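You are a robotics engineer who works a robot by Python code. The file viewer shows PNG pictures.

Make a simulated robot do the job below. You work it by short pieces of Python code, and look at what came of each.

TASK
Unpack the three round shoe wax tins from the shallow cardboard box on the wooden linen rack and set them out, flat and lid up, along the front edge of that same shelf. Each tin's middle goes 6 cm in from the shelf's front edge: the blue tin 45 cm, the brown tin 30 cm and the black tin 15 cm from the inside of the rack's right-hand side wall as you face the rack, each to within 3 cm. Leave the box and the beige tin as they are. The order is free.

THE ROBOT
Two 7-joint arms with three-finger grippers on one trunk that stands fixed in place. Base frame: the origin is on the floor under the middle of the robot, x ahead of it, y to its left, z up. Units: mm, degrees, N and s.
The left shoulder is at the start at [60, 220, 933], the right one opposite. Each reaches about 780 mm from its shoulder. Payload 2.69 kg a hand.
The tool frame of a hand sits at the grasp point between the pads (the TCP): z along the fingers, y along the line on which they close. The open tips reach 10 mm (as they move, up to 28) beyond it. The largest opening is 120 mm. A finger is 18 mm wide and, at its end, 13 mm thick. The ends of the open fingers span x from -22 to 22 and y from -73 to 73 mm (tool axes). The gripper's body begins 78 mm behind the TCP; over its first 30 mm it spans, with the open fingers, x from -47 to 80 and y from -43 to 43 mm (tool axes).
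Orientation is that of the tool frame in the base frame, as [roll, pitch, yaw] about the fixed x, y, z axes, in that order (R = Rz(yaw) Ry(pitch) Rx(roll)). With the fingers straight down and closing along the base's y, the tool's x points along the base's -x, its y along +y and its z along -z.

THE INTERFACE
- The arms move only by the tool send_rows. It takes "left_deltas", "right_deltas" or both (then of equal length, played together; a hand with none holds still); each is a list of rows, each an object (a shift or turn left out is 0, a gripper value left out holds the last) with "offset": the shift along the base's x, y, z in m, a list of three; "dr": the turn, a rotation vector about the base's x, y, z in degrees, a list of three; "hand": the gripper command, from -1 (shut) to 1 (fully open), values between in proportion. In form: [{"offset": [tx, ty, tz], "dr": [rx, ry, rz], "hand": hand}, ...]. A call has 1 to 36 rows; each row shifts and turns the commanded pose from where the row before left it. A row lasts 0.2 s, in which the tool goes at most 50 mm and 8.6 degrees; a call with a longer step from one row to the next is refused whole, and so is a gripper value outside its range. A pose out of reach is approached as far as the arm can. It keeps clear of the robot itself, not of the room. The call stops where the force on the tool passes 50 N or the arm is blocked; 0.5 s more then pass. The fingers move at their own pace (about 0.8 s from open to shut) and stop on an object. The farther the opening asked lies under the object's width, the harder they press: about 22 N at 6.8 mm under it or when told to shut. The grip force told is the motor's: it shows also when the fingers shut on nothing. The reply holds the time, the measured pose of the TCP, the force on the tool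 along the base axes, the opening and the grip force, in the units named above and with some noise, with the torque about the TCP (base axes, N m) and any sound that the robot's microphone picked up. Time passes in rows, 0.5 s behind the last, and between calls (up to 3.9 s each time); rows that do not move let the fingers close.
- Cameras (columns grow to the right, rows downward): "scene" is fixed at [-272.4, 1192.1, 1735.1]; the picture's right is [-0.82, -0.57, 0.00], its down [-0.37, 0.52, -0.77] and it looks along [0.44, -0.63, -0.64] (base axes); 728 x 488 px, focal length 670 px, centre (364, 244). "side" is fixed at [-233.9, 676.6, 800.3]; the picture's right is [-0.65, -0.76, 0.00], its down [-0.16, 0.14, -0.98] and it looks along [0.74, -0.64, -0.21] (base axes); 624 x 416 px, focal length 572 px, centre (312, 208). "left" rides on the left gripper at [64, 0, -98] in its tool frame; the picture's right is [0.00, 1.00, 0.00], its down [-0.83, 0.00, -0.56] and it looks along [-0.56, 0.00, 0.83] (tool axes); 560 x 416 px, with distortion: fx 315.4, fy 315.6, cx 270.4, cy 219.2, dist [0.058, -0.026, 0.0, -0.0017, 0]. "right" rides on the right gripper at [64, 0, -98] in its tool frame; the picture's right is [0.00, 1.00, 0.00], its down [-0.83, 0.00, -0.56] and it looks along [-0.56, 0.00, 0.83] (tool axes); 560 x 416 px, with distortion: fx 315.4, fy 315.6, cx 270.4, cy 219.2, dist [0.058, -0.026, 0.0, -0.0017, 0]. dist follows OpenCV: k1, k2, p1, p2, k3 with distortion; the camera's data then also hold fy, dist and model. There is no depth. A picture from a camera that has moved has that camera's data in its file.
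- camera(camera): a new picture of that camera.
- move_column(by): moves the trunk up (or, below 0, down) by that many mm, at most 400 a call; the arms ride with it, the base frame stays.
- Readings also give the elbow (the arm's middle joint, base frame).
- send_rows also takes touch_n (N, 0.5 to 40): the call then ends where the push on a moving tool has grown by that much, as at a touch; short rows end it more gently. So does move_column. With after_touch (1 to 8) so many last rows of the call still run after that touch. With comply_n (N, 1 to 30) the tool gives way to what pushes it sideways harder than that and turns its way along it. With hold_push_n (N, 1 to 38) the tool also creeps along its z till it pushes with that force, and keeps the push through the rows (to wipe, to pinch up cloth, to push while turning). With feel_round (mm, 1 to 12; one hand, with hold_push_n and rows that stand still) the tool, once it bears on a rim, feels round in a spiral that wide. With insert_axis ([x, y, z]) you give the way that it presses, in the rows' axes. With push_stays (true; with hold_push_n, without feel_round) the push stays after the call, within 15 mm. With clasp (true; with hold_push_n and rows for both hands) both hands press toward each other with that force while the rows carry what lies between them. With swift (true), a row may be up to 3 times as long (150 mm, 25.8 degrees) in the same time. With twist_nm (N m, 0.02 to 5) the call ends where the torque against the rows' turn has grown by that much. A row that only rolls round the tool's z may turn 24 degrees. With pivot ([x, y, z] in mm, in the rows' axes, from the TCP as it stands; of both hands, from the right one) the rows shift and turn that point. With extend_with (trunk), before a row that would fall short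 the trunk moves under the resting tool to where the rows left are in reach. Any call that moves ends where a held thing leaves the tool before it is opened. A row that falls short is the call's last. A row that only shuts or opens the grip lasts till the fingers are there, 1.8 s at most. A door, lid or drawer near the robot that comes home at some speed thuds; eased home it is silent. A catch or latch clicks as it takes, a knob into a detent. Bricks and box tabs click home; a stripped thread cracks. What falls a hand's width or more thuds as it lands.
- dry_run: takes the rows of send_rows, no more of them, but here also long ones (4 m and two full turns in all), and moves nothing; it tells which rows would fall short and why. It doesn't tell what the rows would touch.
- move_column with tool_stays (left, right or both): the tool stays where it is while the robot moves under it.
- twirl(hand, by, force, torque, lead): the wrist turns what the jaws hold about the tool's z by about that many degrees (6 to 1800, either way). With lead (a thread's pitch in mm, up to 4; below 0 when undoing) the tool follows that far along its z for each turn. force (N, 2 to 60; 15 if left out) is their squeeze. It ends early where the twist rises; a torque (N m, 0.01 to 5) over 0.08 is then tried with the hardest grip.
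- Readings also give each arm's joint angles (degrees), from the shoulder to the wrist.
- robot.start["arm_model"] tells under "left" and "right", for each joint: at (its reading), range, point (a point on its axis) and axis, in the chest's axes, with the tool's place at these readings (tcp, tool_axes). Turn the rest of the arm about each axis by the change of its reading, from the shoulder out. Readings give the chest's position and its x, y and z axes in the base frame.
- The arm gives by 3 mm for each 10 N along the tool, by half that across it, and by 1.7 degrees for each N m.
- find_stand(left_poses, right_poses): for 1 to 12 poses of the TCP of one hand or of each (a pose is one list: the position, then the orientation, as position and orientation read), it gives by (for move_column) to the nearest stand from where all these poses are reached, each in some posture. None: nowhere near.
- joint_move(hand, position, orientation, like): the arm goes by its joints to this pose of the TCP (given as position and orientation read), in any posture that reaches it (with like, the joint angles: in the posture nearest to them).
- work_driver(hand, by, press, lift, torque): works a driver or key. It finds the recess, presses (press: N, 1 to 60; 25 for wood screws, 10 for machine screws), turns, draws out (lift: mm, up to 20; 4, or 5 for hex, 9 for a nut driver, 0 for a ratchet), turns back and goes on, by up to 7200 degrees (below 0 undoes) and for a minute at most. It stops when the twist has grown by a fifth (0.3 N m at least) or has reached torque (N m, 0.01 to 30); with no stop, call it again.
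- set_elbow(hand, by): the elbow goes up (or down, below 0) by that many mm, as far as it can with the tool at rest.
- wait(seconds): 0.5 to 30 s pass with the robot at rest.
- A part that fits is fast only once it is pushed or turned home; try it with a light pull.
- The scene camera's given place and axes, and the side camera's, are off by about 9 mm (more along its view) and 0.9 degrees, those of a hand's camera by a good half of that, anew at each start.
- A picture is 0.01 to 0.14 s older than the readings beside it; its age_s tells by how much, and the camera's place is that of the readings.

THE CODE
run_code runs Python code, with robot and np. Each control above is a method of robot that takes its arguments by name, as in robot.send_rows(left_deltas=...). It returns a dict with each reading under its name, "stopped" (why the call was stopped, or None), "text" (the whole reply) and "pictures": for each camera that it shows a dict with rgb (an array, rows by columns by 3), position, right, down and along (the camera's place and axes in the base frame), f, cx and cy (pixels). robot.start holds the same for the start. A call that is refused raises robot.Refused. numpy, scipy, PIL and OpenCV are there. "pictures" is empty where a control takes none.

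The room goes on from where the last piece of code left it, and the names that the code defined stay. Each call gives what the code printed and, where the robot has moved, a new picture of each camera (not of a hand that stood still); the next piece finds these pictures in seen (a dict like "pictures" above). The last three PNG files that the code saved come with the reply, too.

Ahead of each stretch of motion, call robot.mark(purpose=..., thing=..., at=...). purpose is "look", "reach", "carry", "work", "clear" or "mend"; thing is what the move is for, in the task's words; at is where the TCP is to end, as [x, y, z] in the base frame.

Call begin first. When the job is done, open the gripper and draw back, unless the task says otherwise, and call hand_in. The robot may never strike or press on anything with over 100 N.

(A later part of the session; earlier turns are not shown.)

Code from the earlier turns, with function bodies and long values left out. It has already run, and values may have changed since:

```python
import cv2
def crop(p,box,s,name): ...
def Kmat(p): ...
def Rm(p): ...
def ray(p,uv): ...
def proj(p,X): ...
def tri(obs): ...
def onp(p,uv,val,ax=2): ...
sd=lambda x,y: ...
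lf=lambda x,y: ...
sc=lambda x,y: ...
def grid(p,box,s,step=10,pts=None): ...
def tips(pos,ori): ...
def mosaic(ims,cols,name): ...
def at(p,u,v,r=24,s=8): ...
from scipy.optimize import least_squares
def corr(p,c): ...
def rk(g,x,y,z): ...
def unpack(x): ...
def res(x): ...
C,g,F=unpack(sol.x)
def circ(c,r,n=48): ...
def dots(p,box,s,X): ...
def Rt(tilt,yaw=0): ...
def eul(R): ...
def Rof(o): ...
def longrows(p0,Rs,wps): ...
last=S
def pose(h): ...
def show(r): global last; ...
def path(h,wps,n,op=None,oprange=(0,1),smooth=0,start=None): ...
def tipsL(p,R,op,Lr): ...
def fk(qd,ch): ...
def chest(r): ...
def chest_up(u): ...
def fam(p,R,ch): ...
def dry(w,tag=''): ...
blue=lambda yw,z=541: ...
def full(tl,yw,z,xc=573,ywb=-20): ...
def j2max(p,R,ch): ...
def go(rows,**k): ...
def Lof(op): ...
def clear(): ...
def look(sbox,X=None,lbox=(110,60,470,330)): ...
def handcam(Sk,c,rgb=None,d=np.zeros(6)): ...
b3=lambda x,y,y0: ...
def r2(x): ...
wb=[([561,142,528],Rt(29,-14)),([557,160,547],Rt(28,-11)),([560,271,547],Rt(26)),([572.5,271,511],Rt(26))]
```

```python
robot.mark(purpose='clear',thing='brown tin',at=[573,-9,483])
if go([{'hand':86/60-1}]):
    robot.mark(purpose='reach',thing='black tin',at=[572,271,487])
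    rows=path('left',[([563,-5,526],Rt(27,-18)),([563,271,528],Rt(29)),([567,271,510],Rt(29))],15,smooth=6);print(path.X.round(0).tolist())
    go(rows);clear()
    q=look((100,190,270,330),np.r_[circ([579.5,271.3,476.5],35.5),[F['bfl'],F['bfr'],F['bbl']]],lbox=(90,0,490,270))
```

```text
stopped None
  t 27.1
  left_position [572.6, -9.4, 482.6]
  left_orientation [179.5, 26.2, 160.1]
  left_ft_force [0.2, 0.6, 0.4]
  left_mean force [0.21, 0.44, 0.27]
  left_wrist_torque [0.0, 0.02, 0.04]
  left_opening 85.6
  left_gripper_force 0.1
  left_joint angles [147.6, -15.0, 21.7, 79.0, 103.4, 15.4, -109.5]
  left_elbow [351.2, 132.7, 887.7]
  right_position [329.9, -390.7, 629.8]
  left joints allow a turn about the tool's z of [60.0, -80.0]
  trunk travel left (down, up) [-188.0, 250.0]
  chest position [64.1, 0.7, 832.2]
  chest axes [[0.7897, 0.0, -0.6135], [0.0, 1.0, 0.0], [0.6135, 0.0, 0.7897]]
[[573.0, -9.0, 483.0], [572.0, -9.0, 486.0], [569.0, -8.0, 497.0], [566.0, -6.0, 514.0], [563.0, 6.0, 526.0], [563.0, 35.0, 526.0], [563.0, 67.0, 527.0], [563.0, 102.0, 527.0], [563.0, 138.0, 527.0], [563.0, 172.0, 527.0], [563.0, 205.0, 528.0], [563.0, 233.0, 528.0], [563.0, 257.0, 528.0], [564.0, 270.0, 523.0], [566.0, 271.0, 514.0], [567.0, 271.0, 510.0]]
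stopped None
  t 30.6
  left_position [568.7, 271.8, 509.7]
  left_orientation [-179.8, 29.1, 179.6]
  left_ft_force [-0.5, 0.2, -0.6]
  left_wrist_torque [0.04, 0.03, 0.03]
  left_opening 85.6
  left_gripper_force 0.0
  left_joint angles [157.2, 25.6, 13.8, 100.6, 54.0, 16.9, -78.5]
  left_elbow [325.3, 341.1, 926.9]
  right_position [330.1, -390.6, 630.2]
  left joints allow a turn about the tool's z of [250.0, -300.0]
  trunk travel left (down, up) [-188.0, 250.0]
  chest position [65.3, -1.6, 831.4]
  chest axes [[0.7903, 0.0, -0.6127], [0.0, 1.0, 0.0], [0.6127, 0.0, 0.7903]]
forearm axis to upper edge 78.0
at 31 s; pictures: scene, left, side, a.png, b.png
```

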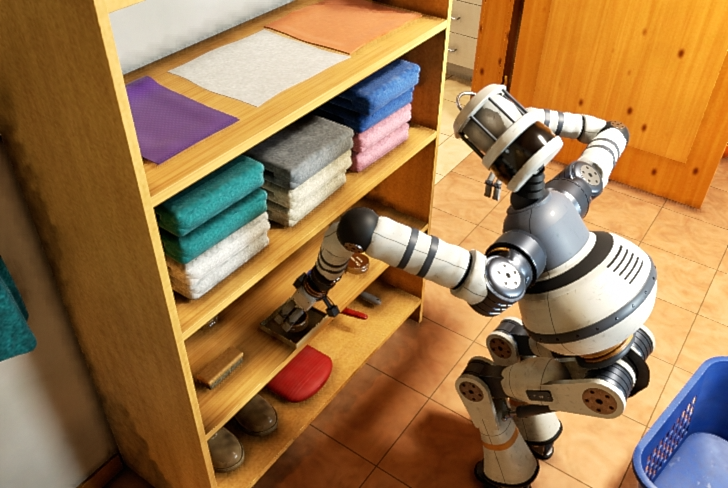

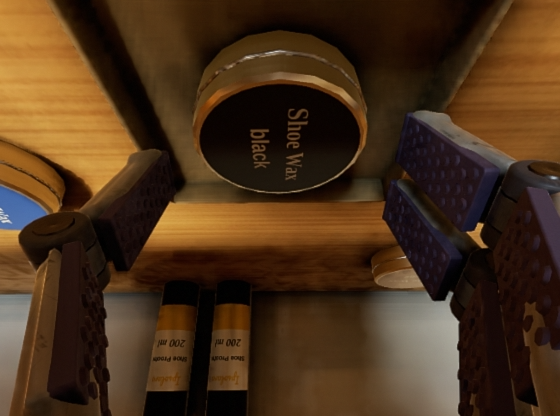

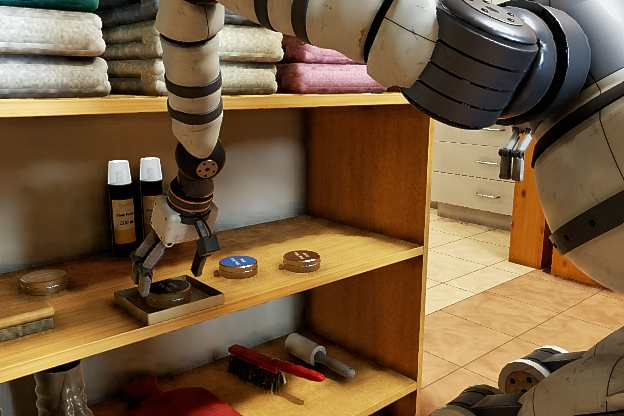

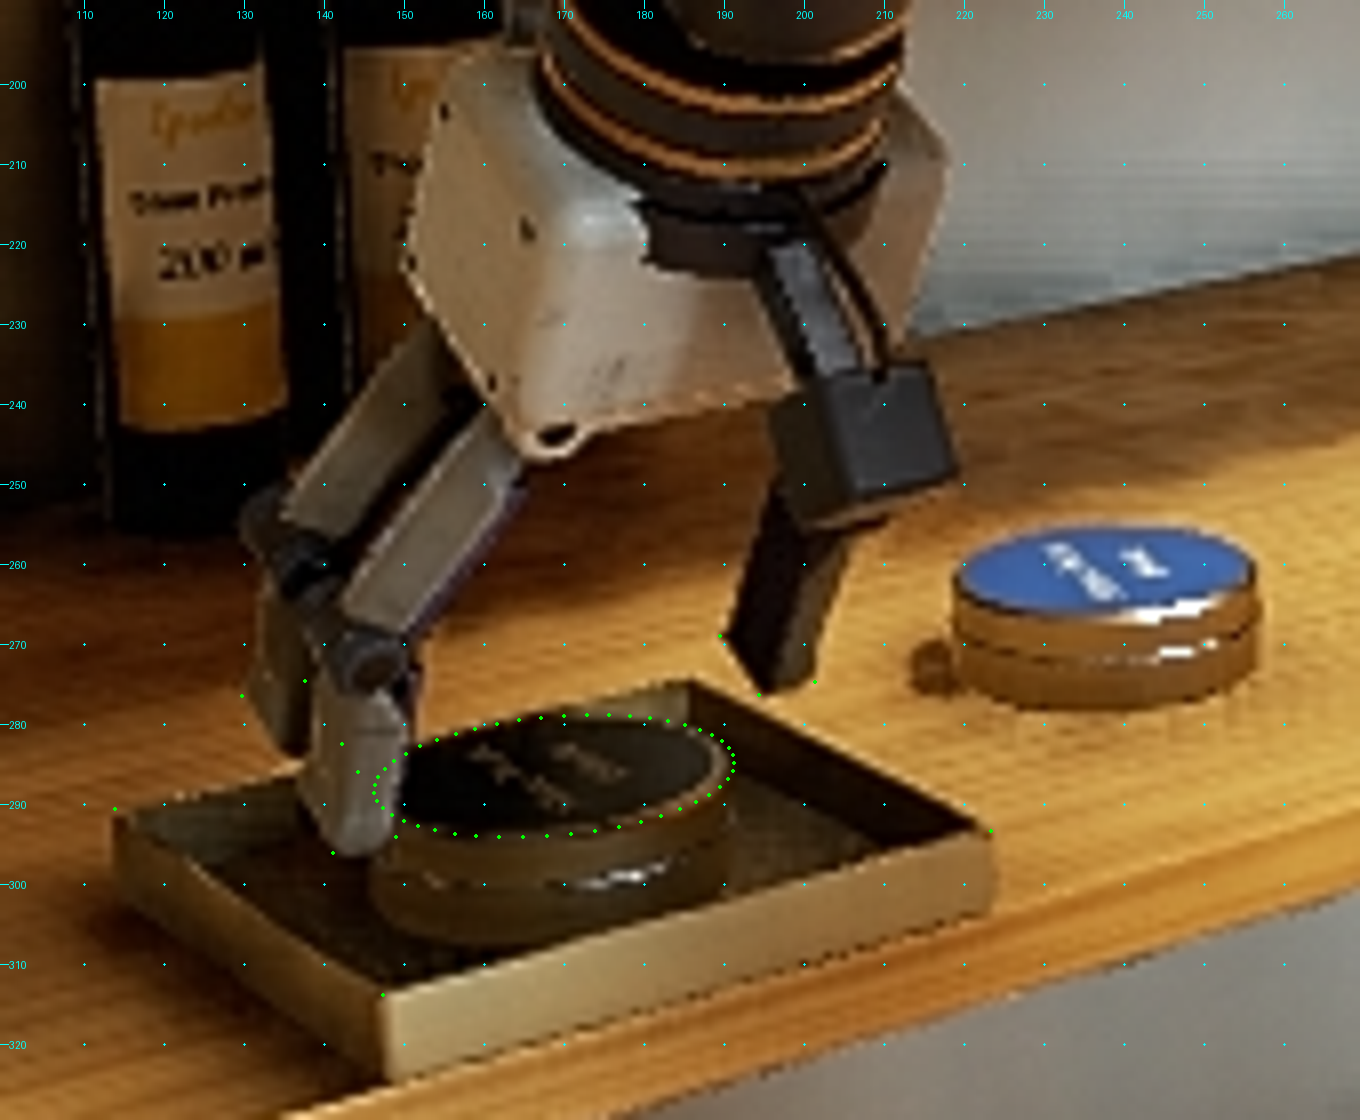

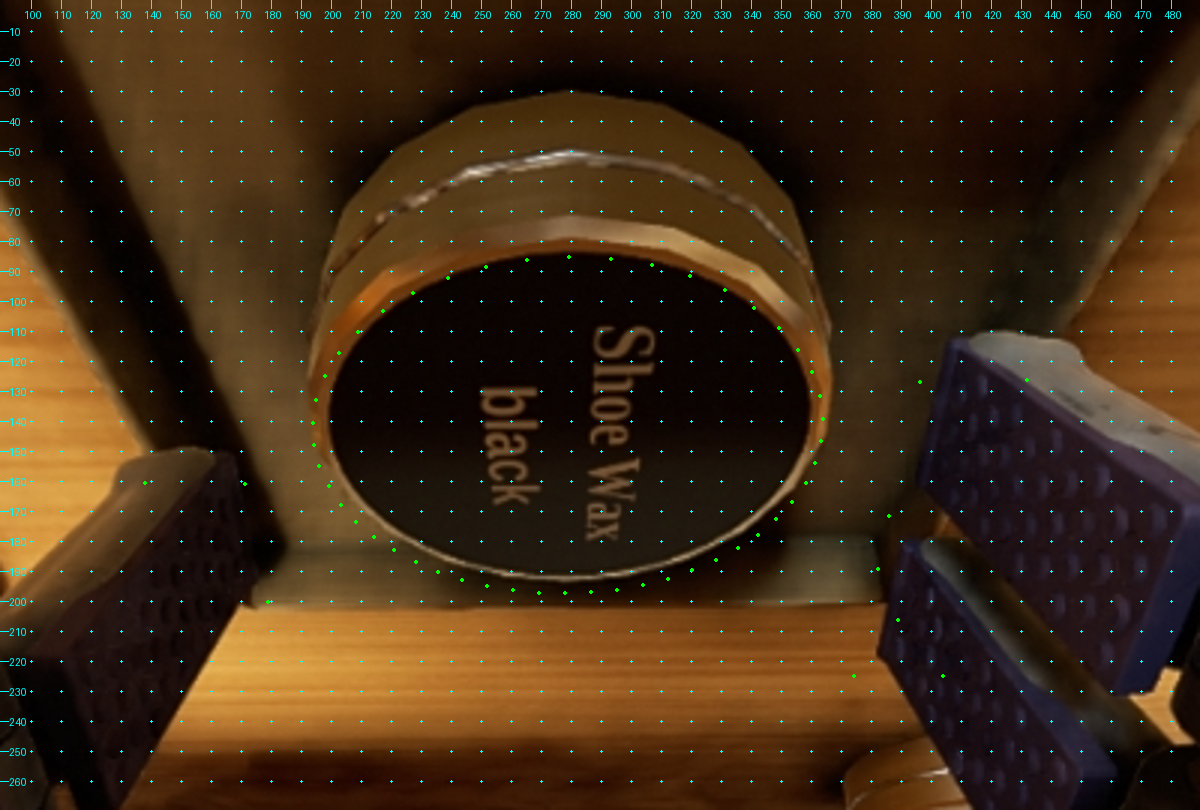

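```python
print(last['text'])
sdc=corr(robot.camera(camera='side')['pictures']['side'],C['side']);scc=corr(robot.camera(camera='scene')['pictures']['scene'],C['scene']);lfc=corr(robot.camera(camera='left')['pictures']['left'],C['left'])
print('before',onp(sdc,(236.8,271),473.2),'now',onp(sdc,(237.5,260.7),473.2),'brown',onp(sdc,(301.3,254.7),473.2))
B=onp(sdc,(237.5,260.7),473.2)
dots(sdc,(190,220,340,310),8,np.r_[circ(B,35.5),circ([580,-11,473.2],35.5)]).save('a.png')
dots(lfc,(0,100,160,280),5,np.r_[circ(B,35.5),circ(B-[0,0,24],35.5)]).save('b.png')
grid(scc,(250,220,400,360),7).save('c.png')
```

```text
t: 30.6
left_position: [568.7, 271.8, 509.7]
left_orientation: [-179.8, 29.1, 179.6]
left_ft_force: [-0.5, 0.2, -0.6]
left_wrist_torque: [0.04, 0.03, 0.03]
left_opening: 85.6
left_gripper_force: 0.0
left_joint angles: [157.2, 25.6, 13.8, 100.6, 54.0, 16.9, -78.5]
left_elbow: [325.3, 341.1, 926.9]
right_position: [330.1, -390.6, 630.2]
right_orientation: [179.9, 0.0, -179.9]
right_ft_force: [-0.1, -0.4, -0.2]
right_wrist_torque: [-0.04, 0.03, 0.01]
right_opening: 120.0
right_gripper_force: 0.1
right_joint angles: [159.2, 93.7, 66.6, 126.3, -86.8, -97.4, 33.2]
right_elbow: [93.4, -512.5, 814.4]
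left joints allow a turn about the tool's z of: [250.0, -300.0]
trunk travel left (down, up): [-188.0, 250.0]
chest position: [65.3, -1.6, 831.4]
chest axes: [[0.7903, 0.0, -0.6127], [0.0, 1.0, 0.0], [0.6127, 0.0, 0.7903]]
before [580.4 139.5 473.2] now [629.6 105.2 473.2] brown [581.3 -10.4 473.2]
at 31 s; pictures: a.png, b.png, c.png
```

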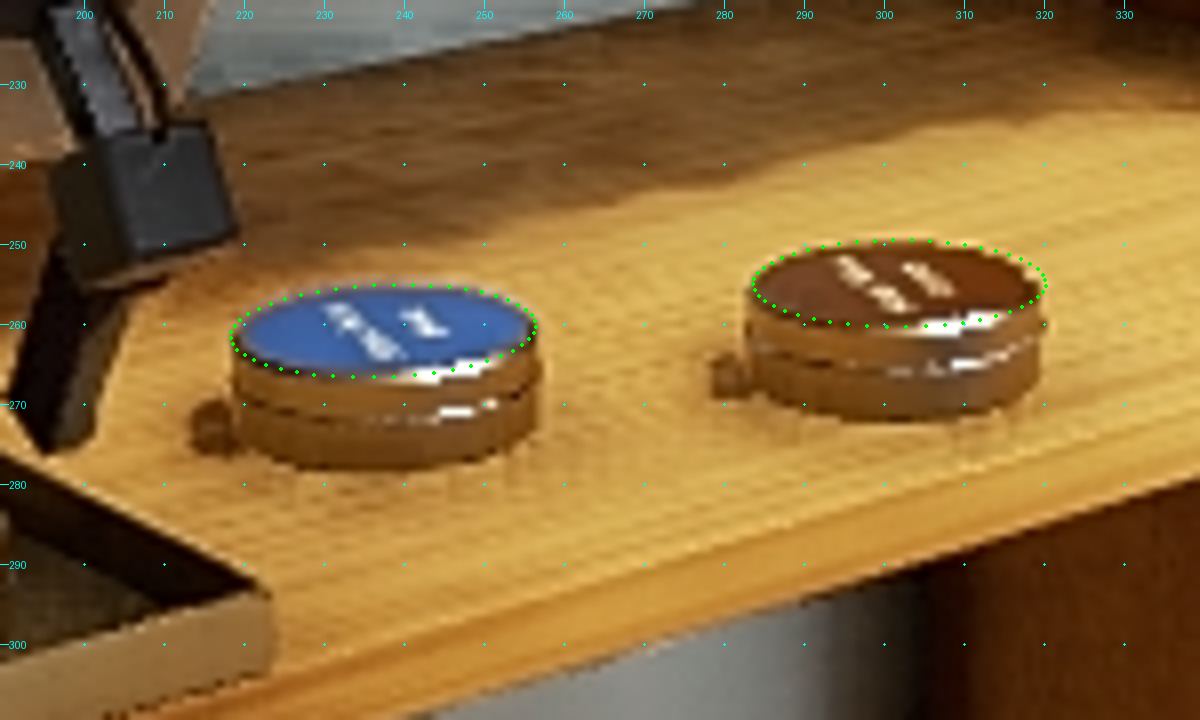

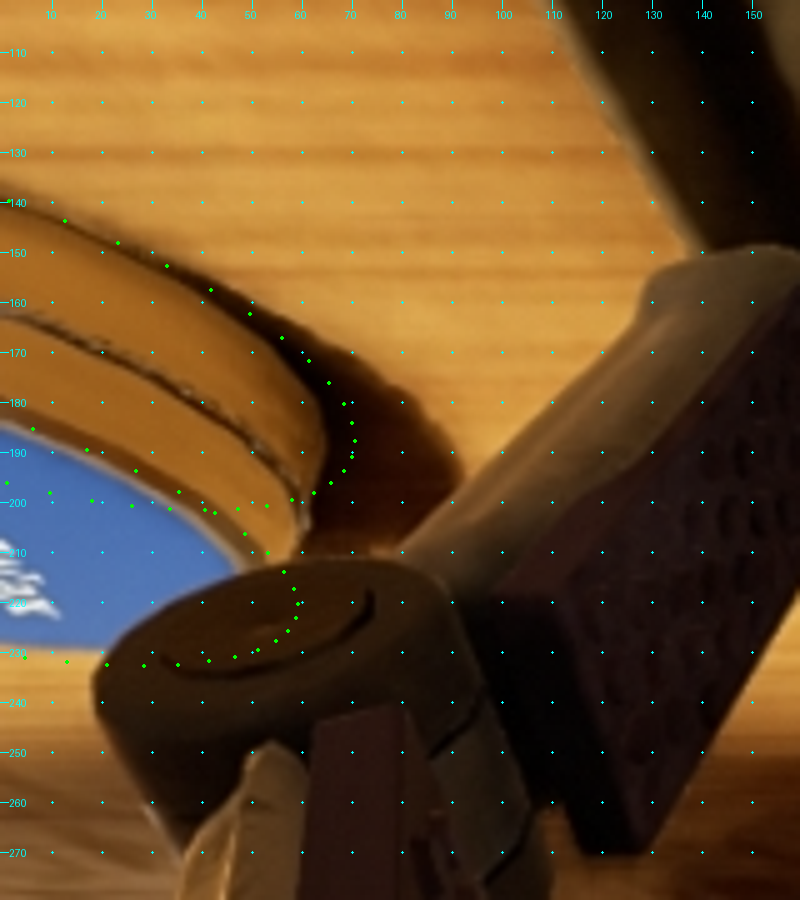

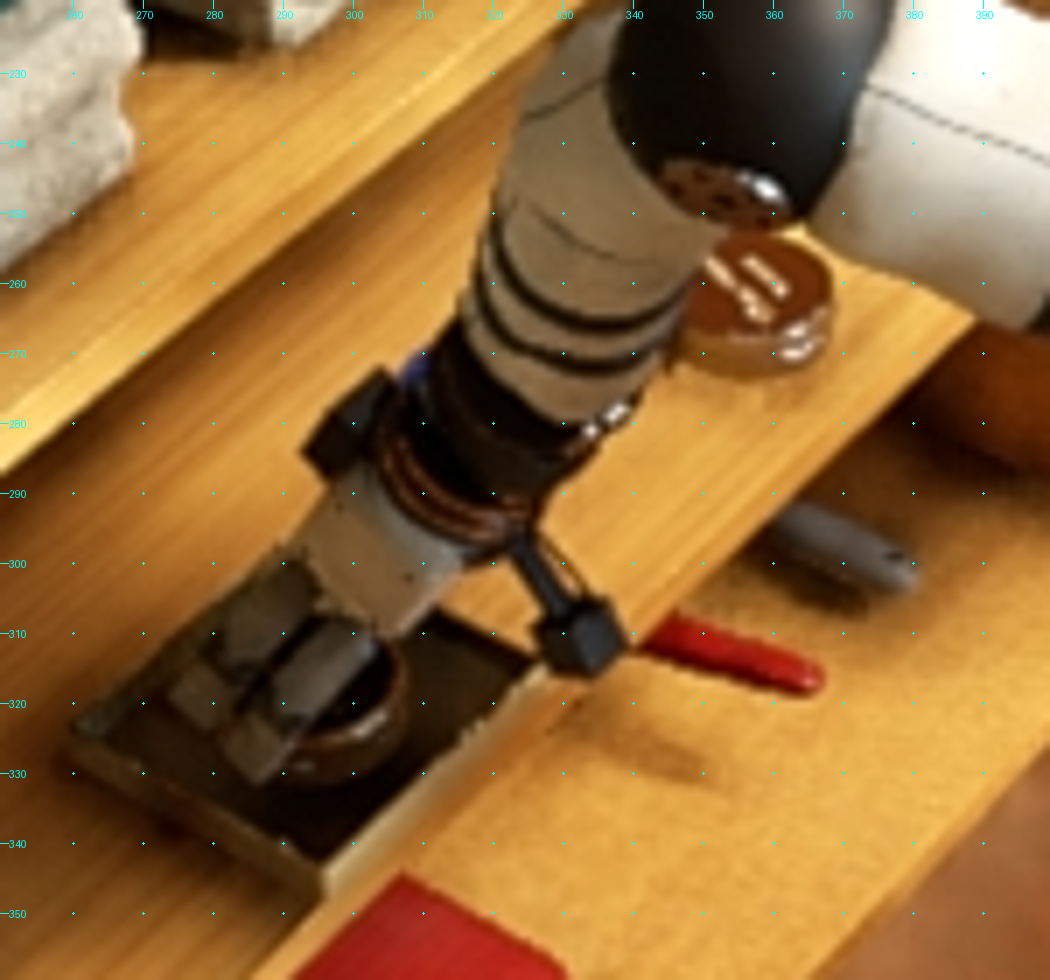

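```python
robot.mark(purpose='reach',thing='black tin',at=[571.5,271.2,487.5])
if go(path('left',[([571.5,271.2,487.5],Rt(29))],5)) and abs(last['left_ft_force'][2])<3:
    go([{'hand':58/60-1},{}])
q=look((100,190,270,330),np.r_[circ([579.5,271.3,476.5],35.5),[F['bfl'],F['bfr'],F['bbl']]])
for yw in (-33,-40):
  for y in (-156,-166):
    dry([([566,270,526],Rt(29)),([564,-95,526],Rt(29,yw*.85)),([573,y,508],Rt(29,yw)),([573,y,478],Rt(29,yw))],f'{yw} {y}')
```

```text
stopped None
  t 32.0
  left_position [571.5, 270.6, 485.0]
  left_orientation [-179.8, 29.0, -179.9]
  left_ft_force [0.5, -1.3, -0.3]
  left_wrist_torque [0.01, 0.0, -0.01]
  left_opening 85.6
  left_gripper_force 0.1
  left_joint angles [152.0, 26.4, 16.4, 97.4, 50.6, 18.3, -76.6]
  left_elbow [333.1, 343.1, 905.1]
  right_position [330.1, -390.6, 630.1]
  left joints allow a turn about the tool's z of [250.0, -300.0]
  trunk travel left (down, up) [-188.0, 250.0]
  chest position [65.4, -1.6, 831.4]
  chest axes [[0.7902, 0.0, -0.6128], [0.0, 1.0, 0.0], [0.6128, 0.0, 0.7902]]
stopped None
  t 32.9
  left_position [571.7, 270.2, 486.7]
  left_orientation [180.0, 29.1, -179.6]
  left_ft_force [0.6, -0.2, 2.0]
  left_mean force [0.16, 0.23, 0.93]
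  left_wrist_torque [0.09, -0.01, -0.03]
  left_opening 71.3
  left_gripper_force 21.9
  left_joint angles [152.1, 26.1, 16.4, 97.5, 51.0, 18.8, -76.4]
  left_elbow [331.7, 340.4, 902.8]
  right_position [330.0, -390.7, 630.1]
  left joints allow a turn about the tool's z of [250.0, -300.0]
  trunk travel left (down, up) [-188.0, 250.0]
  chest position [65.3, -1.7, 831.5]
  chest axes [[0.7904, 0.0, -0.6126], [0.0, 1.0, 0.0001], [0.6126, -0.0001, 0.7904]]
-33 -156 every row is in reach
-33 -166 every row is in reach
-40 -156 every row is in reach
-40 -166 every row is in reach
at 33 s; pictures: scene, left, side, a.png, b.png
```

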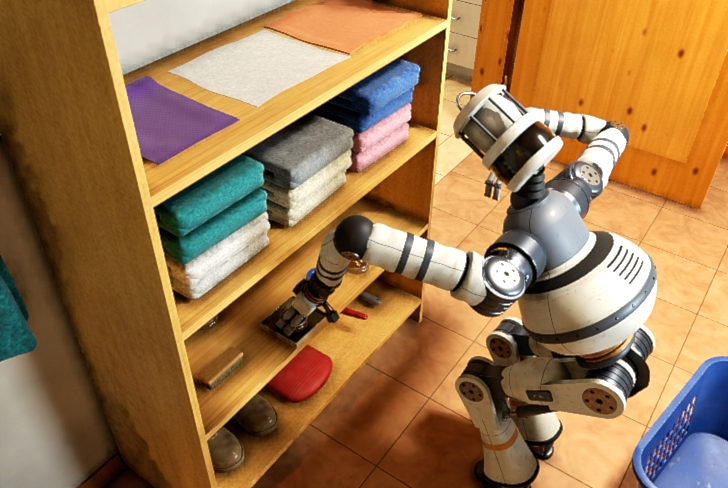

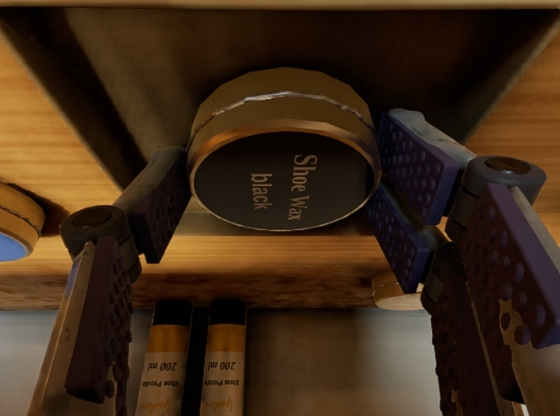

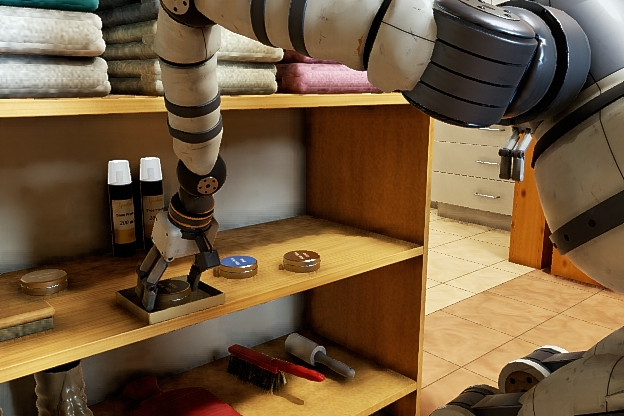

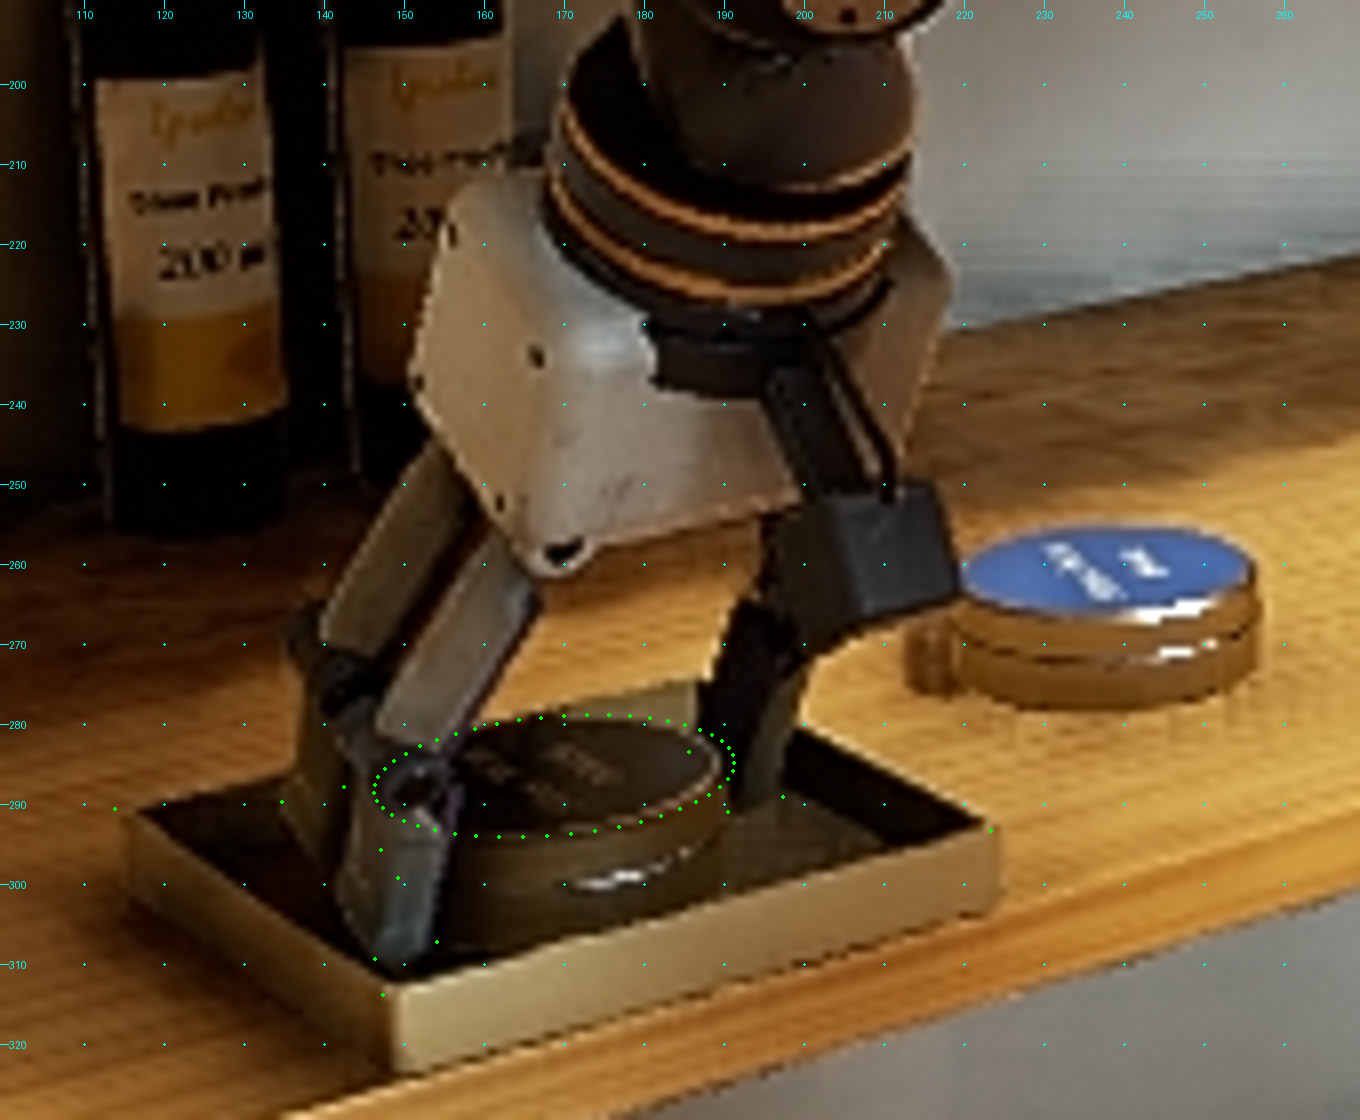

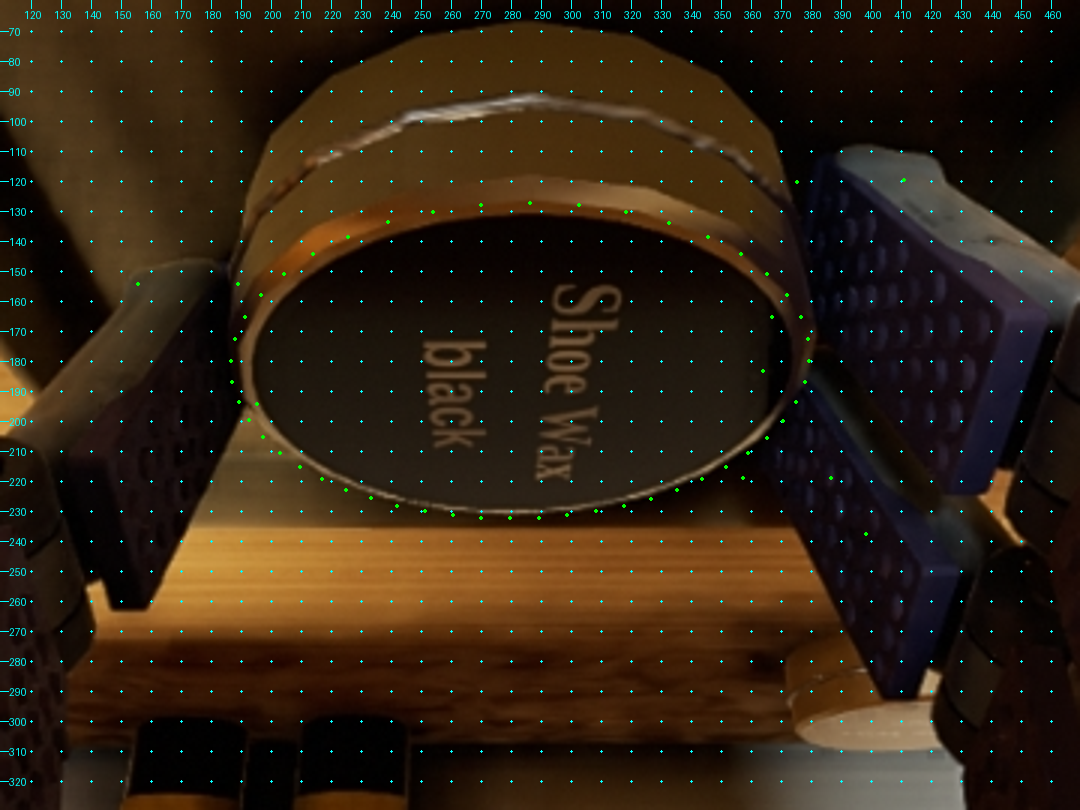

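```python
robot.mark(purpose='carry',thing='black tin',at=[573,-156,483])
rows=path('left',[([567,270,528],Rt(29)),([563,-95,527],Rt(29,-30)),([573,-156,510],Rt(29,-35)),([573,-156,490],Rt(29,-35))],24,smooth=6)
print(path.X.round(0).tolist())
go(rows);clear()
q=look((210,170,400,300),circ([580,-161,449.2],35.5))
```

```text
[[572.0, 270.0, 487.0], [571.0, 270.0, 489.0], [571.0, 270.0, 495.0], [570.0, 270.0, 505.0], [568.0, 270.0, 519.0], [567.0, 261.0, 528.0], [567.0, 240.0, 528.0], [566.0, 216.0, 528.0], [566.0, 189.0, 528.0], [566.0, 160.0, 528.0], [565.0, 130.0, 528.0], [565.0, 98.0, 528.0], [565.0, 66.0, 527.0], [564.0, 34.0, 527.0], [564.0, 3.0, 527.0], [564.0, -28.0, 527.0], [563.0, -56.0, 527.0], [563.0, -83.0, 527.0], [565.0, -107.0, 524.0], [568.0, -127.0, 518.0], [571.0, -144.0, 513.0], [573.0, -154.0, 507.0], [573.0, -156.0, 498.0], [573.0, -156.0, 492.0], [573.0, -156.0, 490.0]]
stopped None
  t 38.1
  left_position [570.2, -156.6, 489.8]
  left_orientation [-179.8, 28.9, 144.7]
  left_ft_force [0.5, 0.5, -0.1]
  left_wrist_torque [0.0, -0.01, -0.03]
  left_opening 71.3
  left_gripper_force 21.8
  left_joint angles [127.0, -18.4, 51.8, 50.3, 94.8, 36.8, -138.9]
  left_elbow [348.4, 106.9, 798.8]
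  right_position [330.2, -390.6, 630.1]
  left joints allow a turn about the tool's z of [30.0, -110.0]
  trunk travel left (down, up) [-188.0, 250.0]
  chest position [64.3, 0.4, 832.9]
  chest axes [[0.7908, 0.0, -0.612], [0.0, 1.0, 0.0], [0.612, 0.0, 0.7908]]
forearm axis to upper edge 78.0
at 38 s; pictures: scene, left, side, a.png, b.png
```

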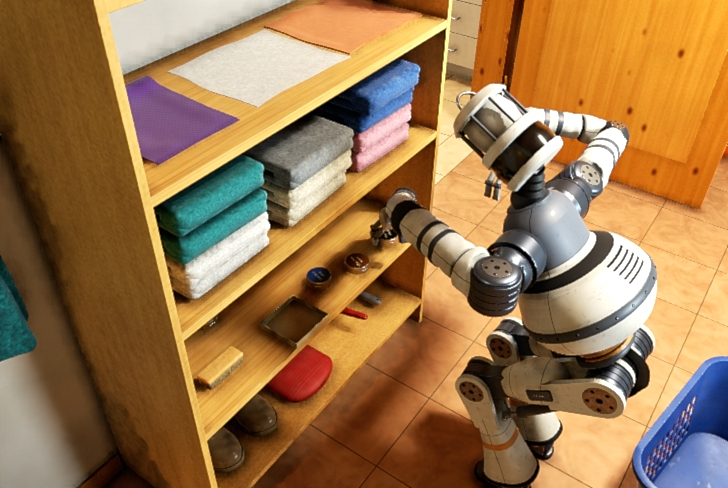

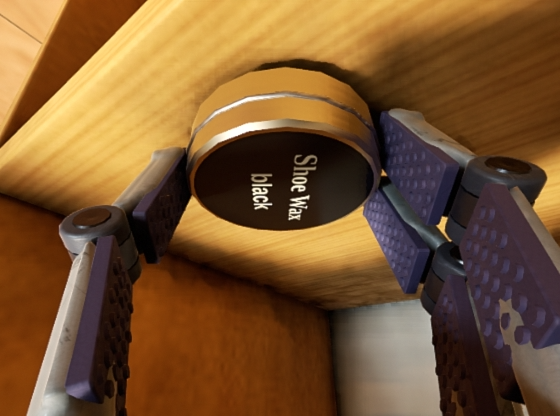

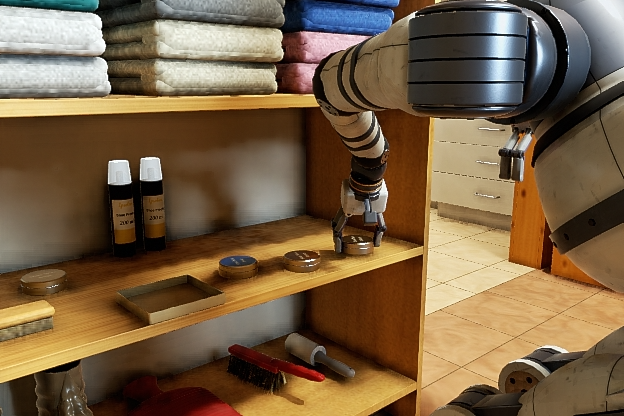

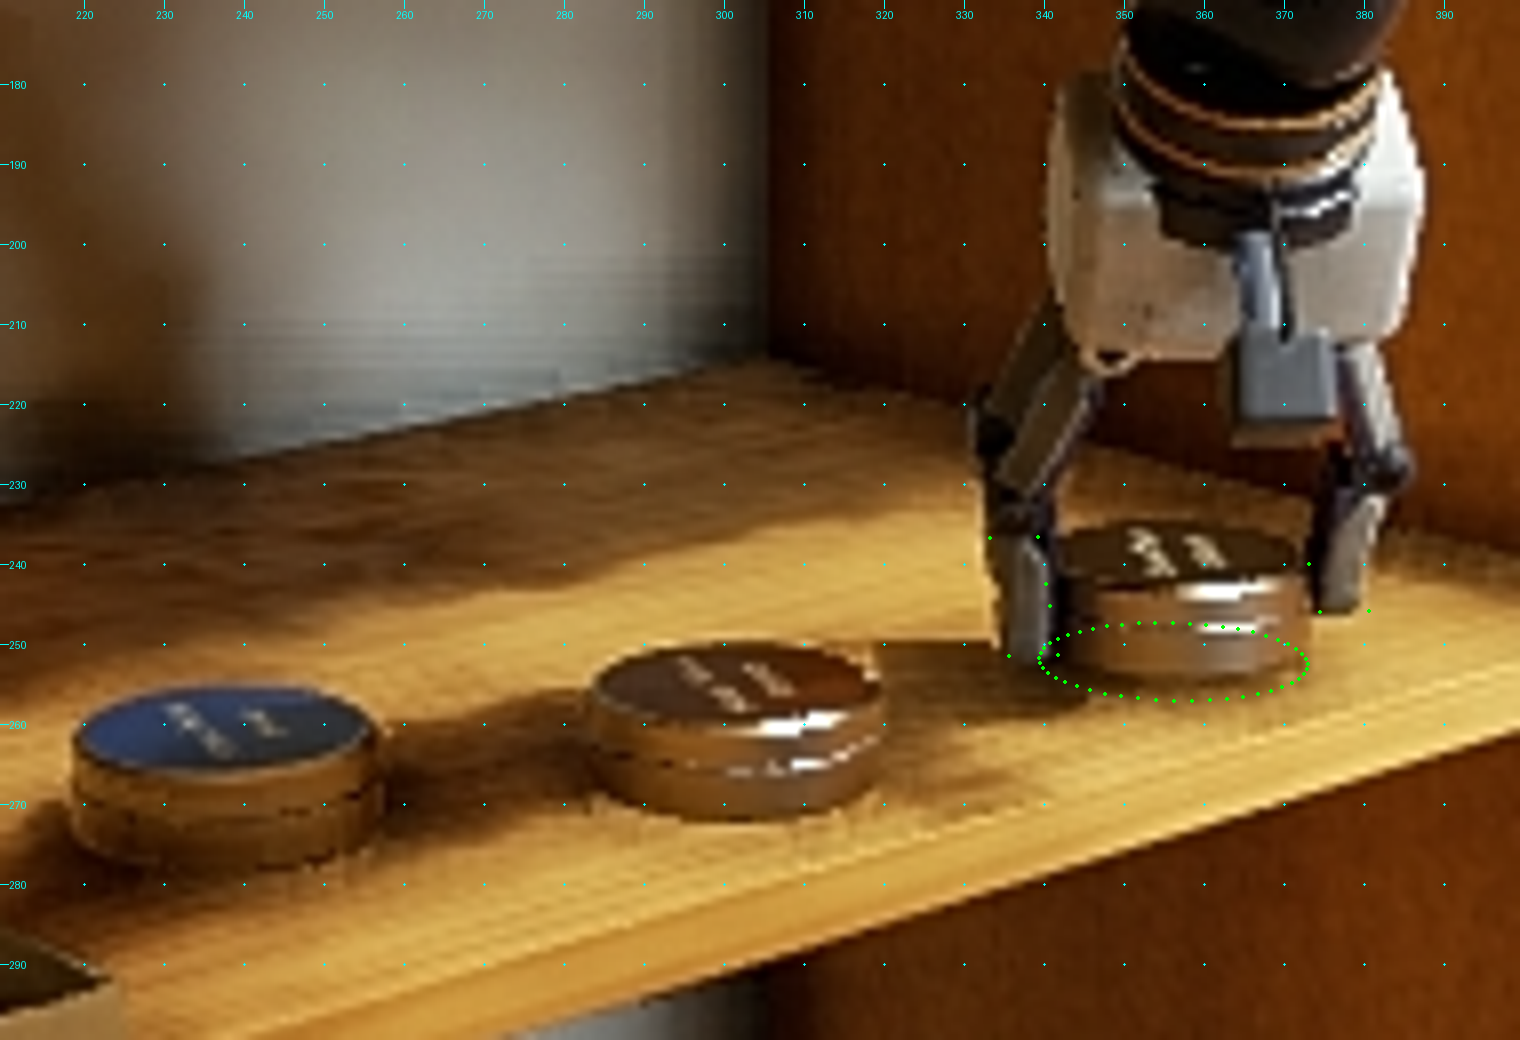

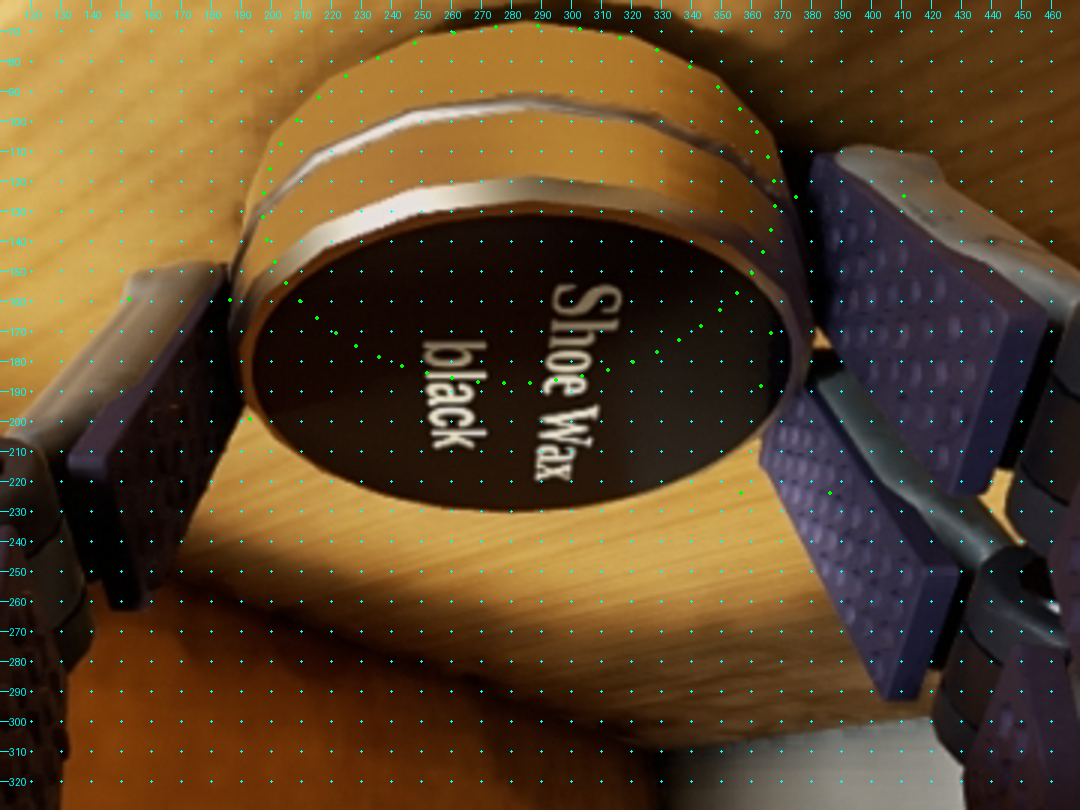

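```python
go([{'offset':[.001,0,-.002]}]*2+[{'offset':[0,0,-.0012]}]*7,touch_n=3)
q=look((210,170,400,300),circ([580,-161,449.2],35.5))
scc=corr(robot.camera(camera='scene')['pictures']['scene'],C['scene'])
def bluec(k,box):
    im=k['rgb'][box[1]:box[3],box[0]:box[2]].astype(int);m=((im[...,2]>im[...,0]+3)).astype(np.uint8)
    pts=cv2.convexHull(cv2.findNonZero(m));M=cv2.moments(pts);return (box[0]+M['m10']/M['m00'],box[1]+M['m01']/M['m00'])
a_=bluec(q['side'],(205,245,275,295));b_=bluec(scc,(298,258,342,302))
print(a_,b_,onp(q['side'],a_,473.2),onp(scc,b_,473.2),tri([(q['side'],a_),(scc,b_)]))
def clr(p,R):
    ch=chest(last);W=np.array(p)-220.3*R[:,2];out=[]
    for j3 in (0,15,30,50):
        x=least_squares(lambda x:fk([x[0],x[1],j3,x[2],0,0,0],ch)[2][5]-W,[145,0,80.]).x
        J=fk([x[0],x[1],j3,x[2],0,0,0],ch)[2];A=J[5]+np.linspace(0,1,50)[:,None]*(J[4]-J[5]);out.append(round(np.hypot(A[:,0]-520,A[:,2]-760).min()))
    return out
for tl in (30,32):
    print(tl,clr([620,104,485],Rt(tl)),clr([615,104,495],Rt(tl)),clr([588,104,526],Rt(tl)),clr([575,-25,526],Rt(tl,-17)))
```

```text
stopped stopped in row 7 (left hand): the force on the tool changed by as much as was asked; the commanded pose now lies on the row's line, as far along as the tool got
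  t 40.0
  left_position [573.4, -156.8, 484.0]
  left_orientation [-179.9, 29.0, 144.8]
  left_ft_force [0.6, -0.6, 1.0]
  left_wrist_torque [0.0, 0.0, 0.03]
  left_opening 71.3
  left_gripper_force 21.7
  left_joint angles [125.7, -18.7, 51.8, 48.5, 94.8, 36.7, -140.0]
  left_elbow [348.3, 106.3, 792.1]
  right_position [330.1, -390.6, 630.1]
  left joints allow a turn about the tool's z of [30.0, -130.0]
  trunk travel left (down, up) [-189.0, 249.0]
  chest position [64.2, 0.4, 832.9]
  chest axes [[0.7909, 0.0, -0.612], [0.0, 1.0, 0.0], [0.612, 0.0, 0.7909]]
  stopped in row 7 (left hand) the force on the tool changed by as much as was asked; the commanded pose now lies on the row's line, as far along as the tool got
(233.75877192982455, 259.91008771929825) (316.00319488817894, 273.9520766773163) [638.2 107.9 473.2] [637.6 106.7 473.2] (array([637.3, 107.8, 473.7]), [[0.3, -0.2], [-0.2, 0.1]])
30 [52, 49, 50, 58] [51, 48, 49, 55] [58, 56, 56, 58] [66, 65, 64, 64]
32 [58, 55, 56, 64] [57, 54, 55, 61] [65, 63, 63, 65] [74, 72, 71, 70]
at 40 s; pictures: scene, left, side, a.png, b.png
```

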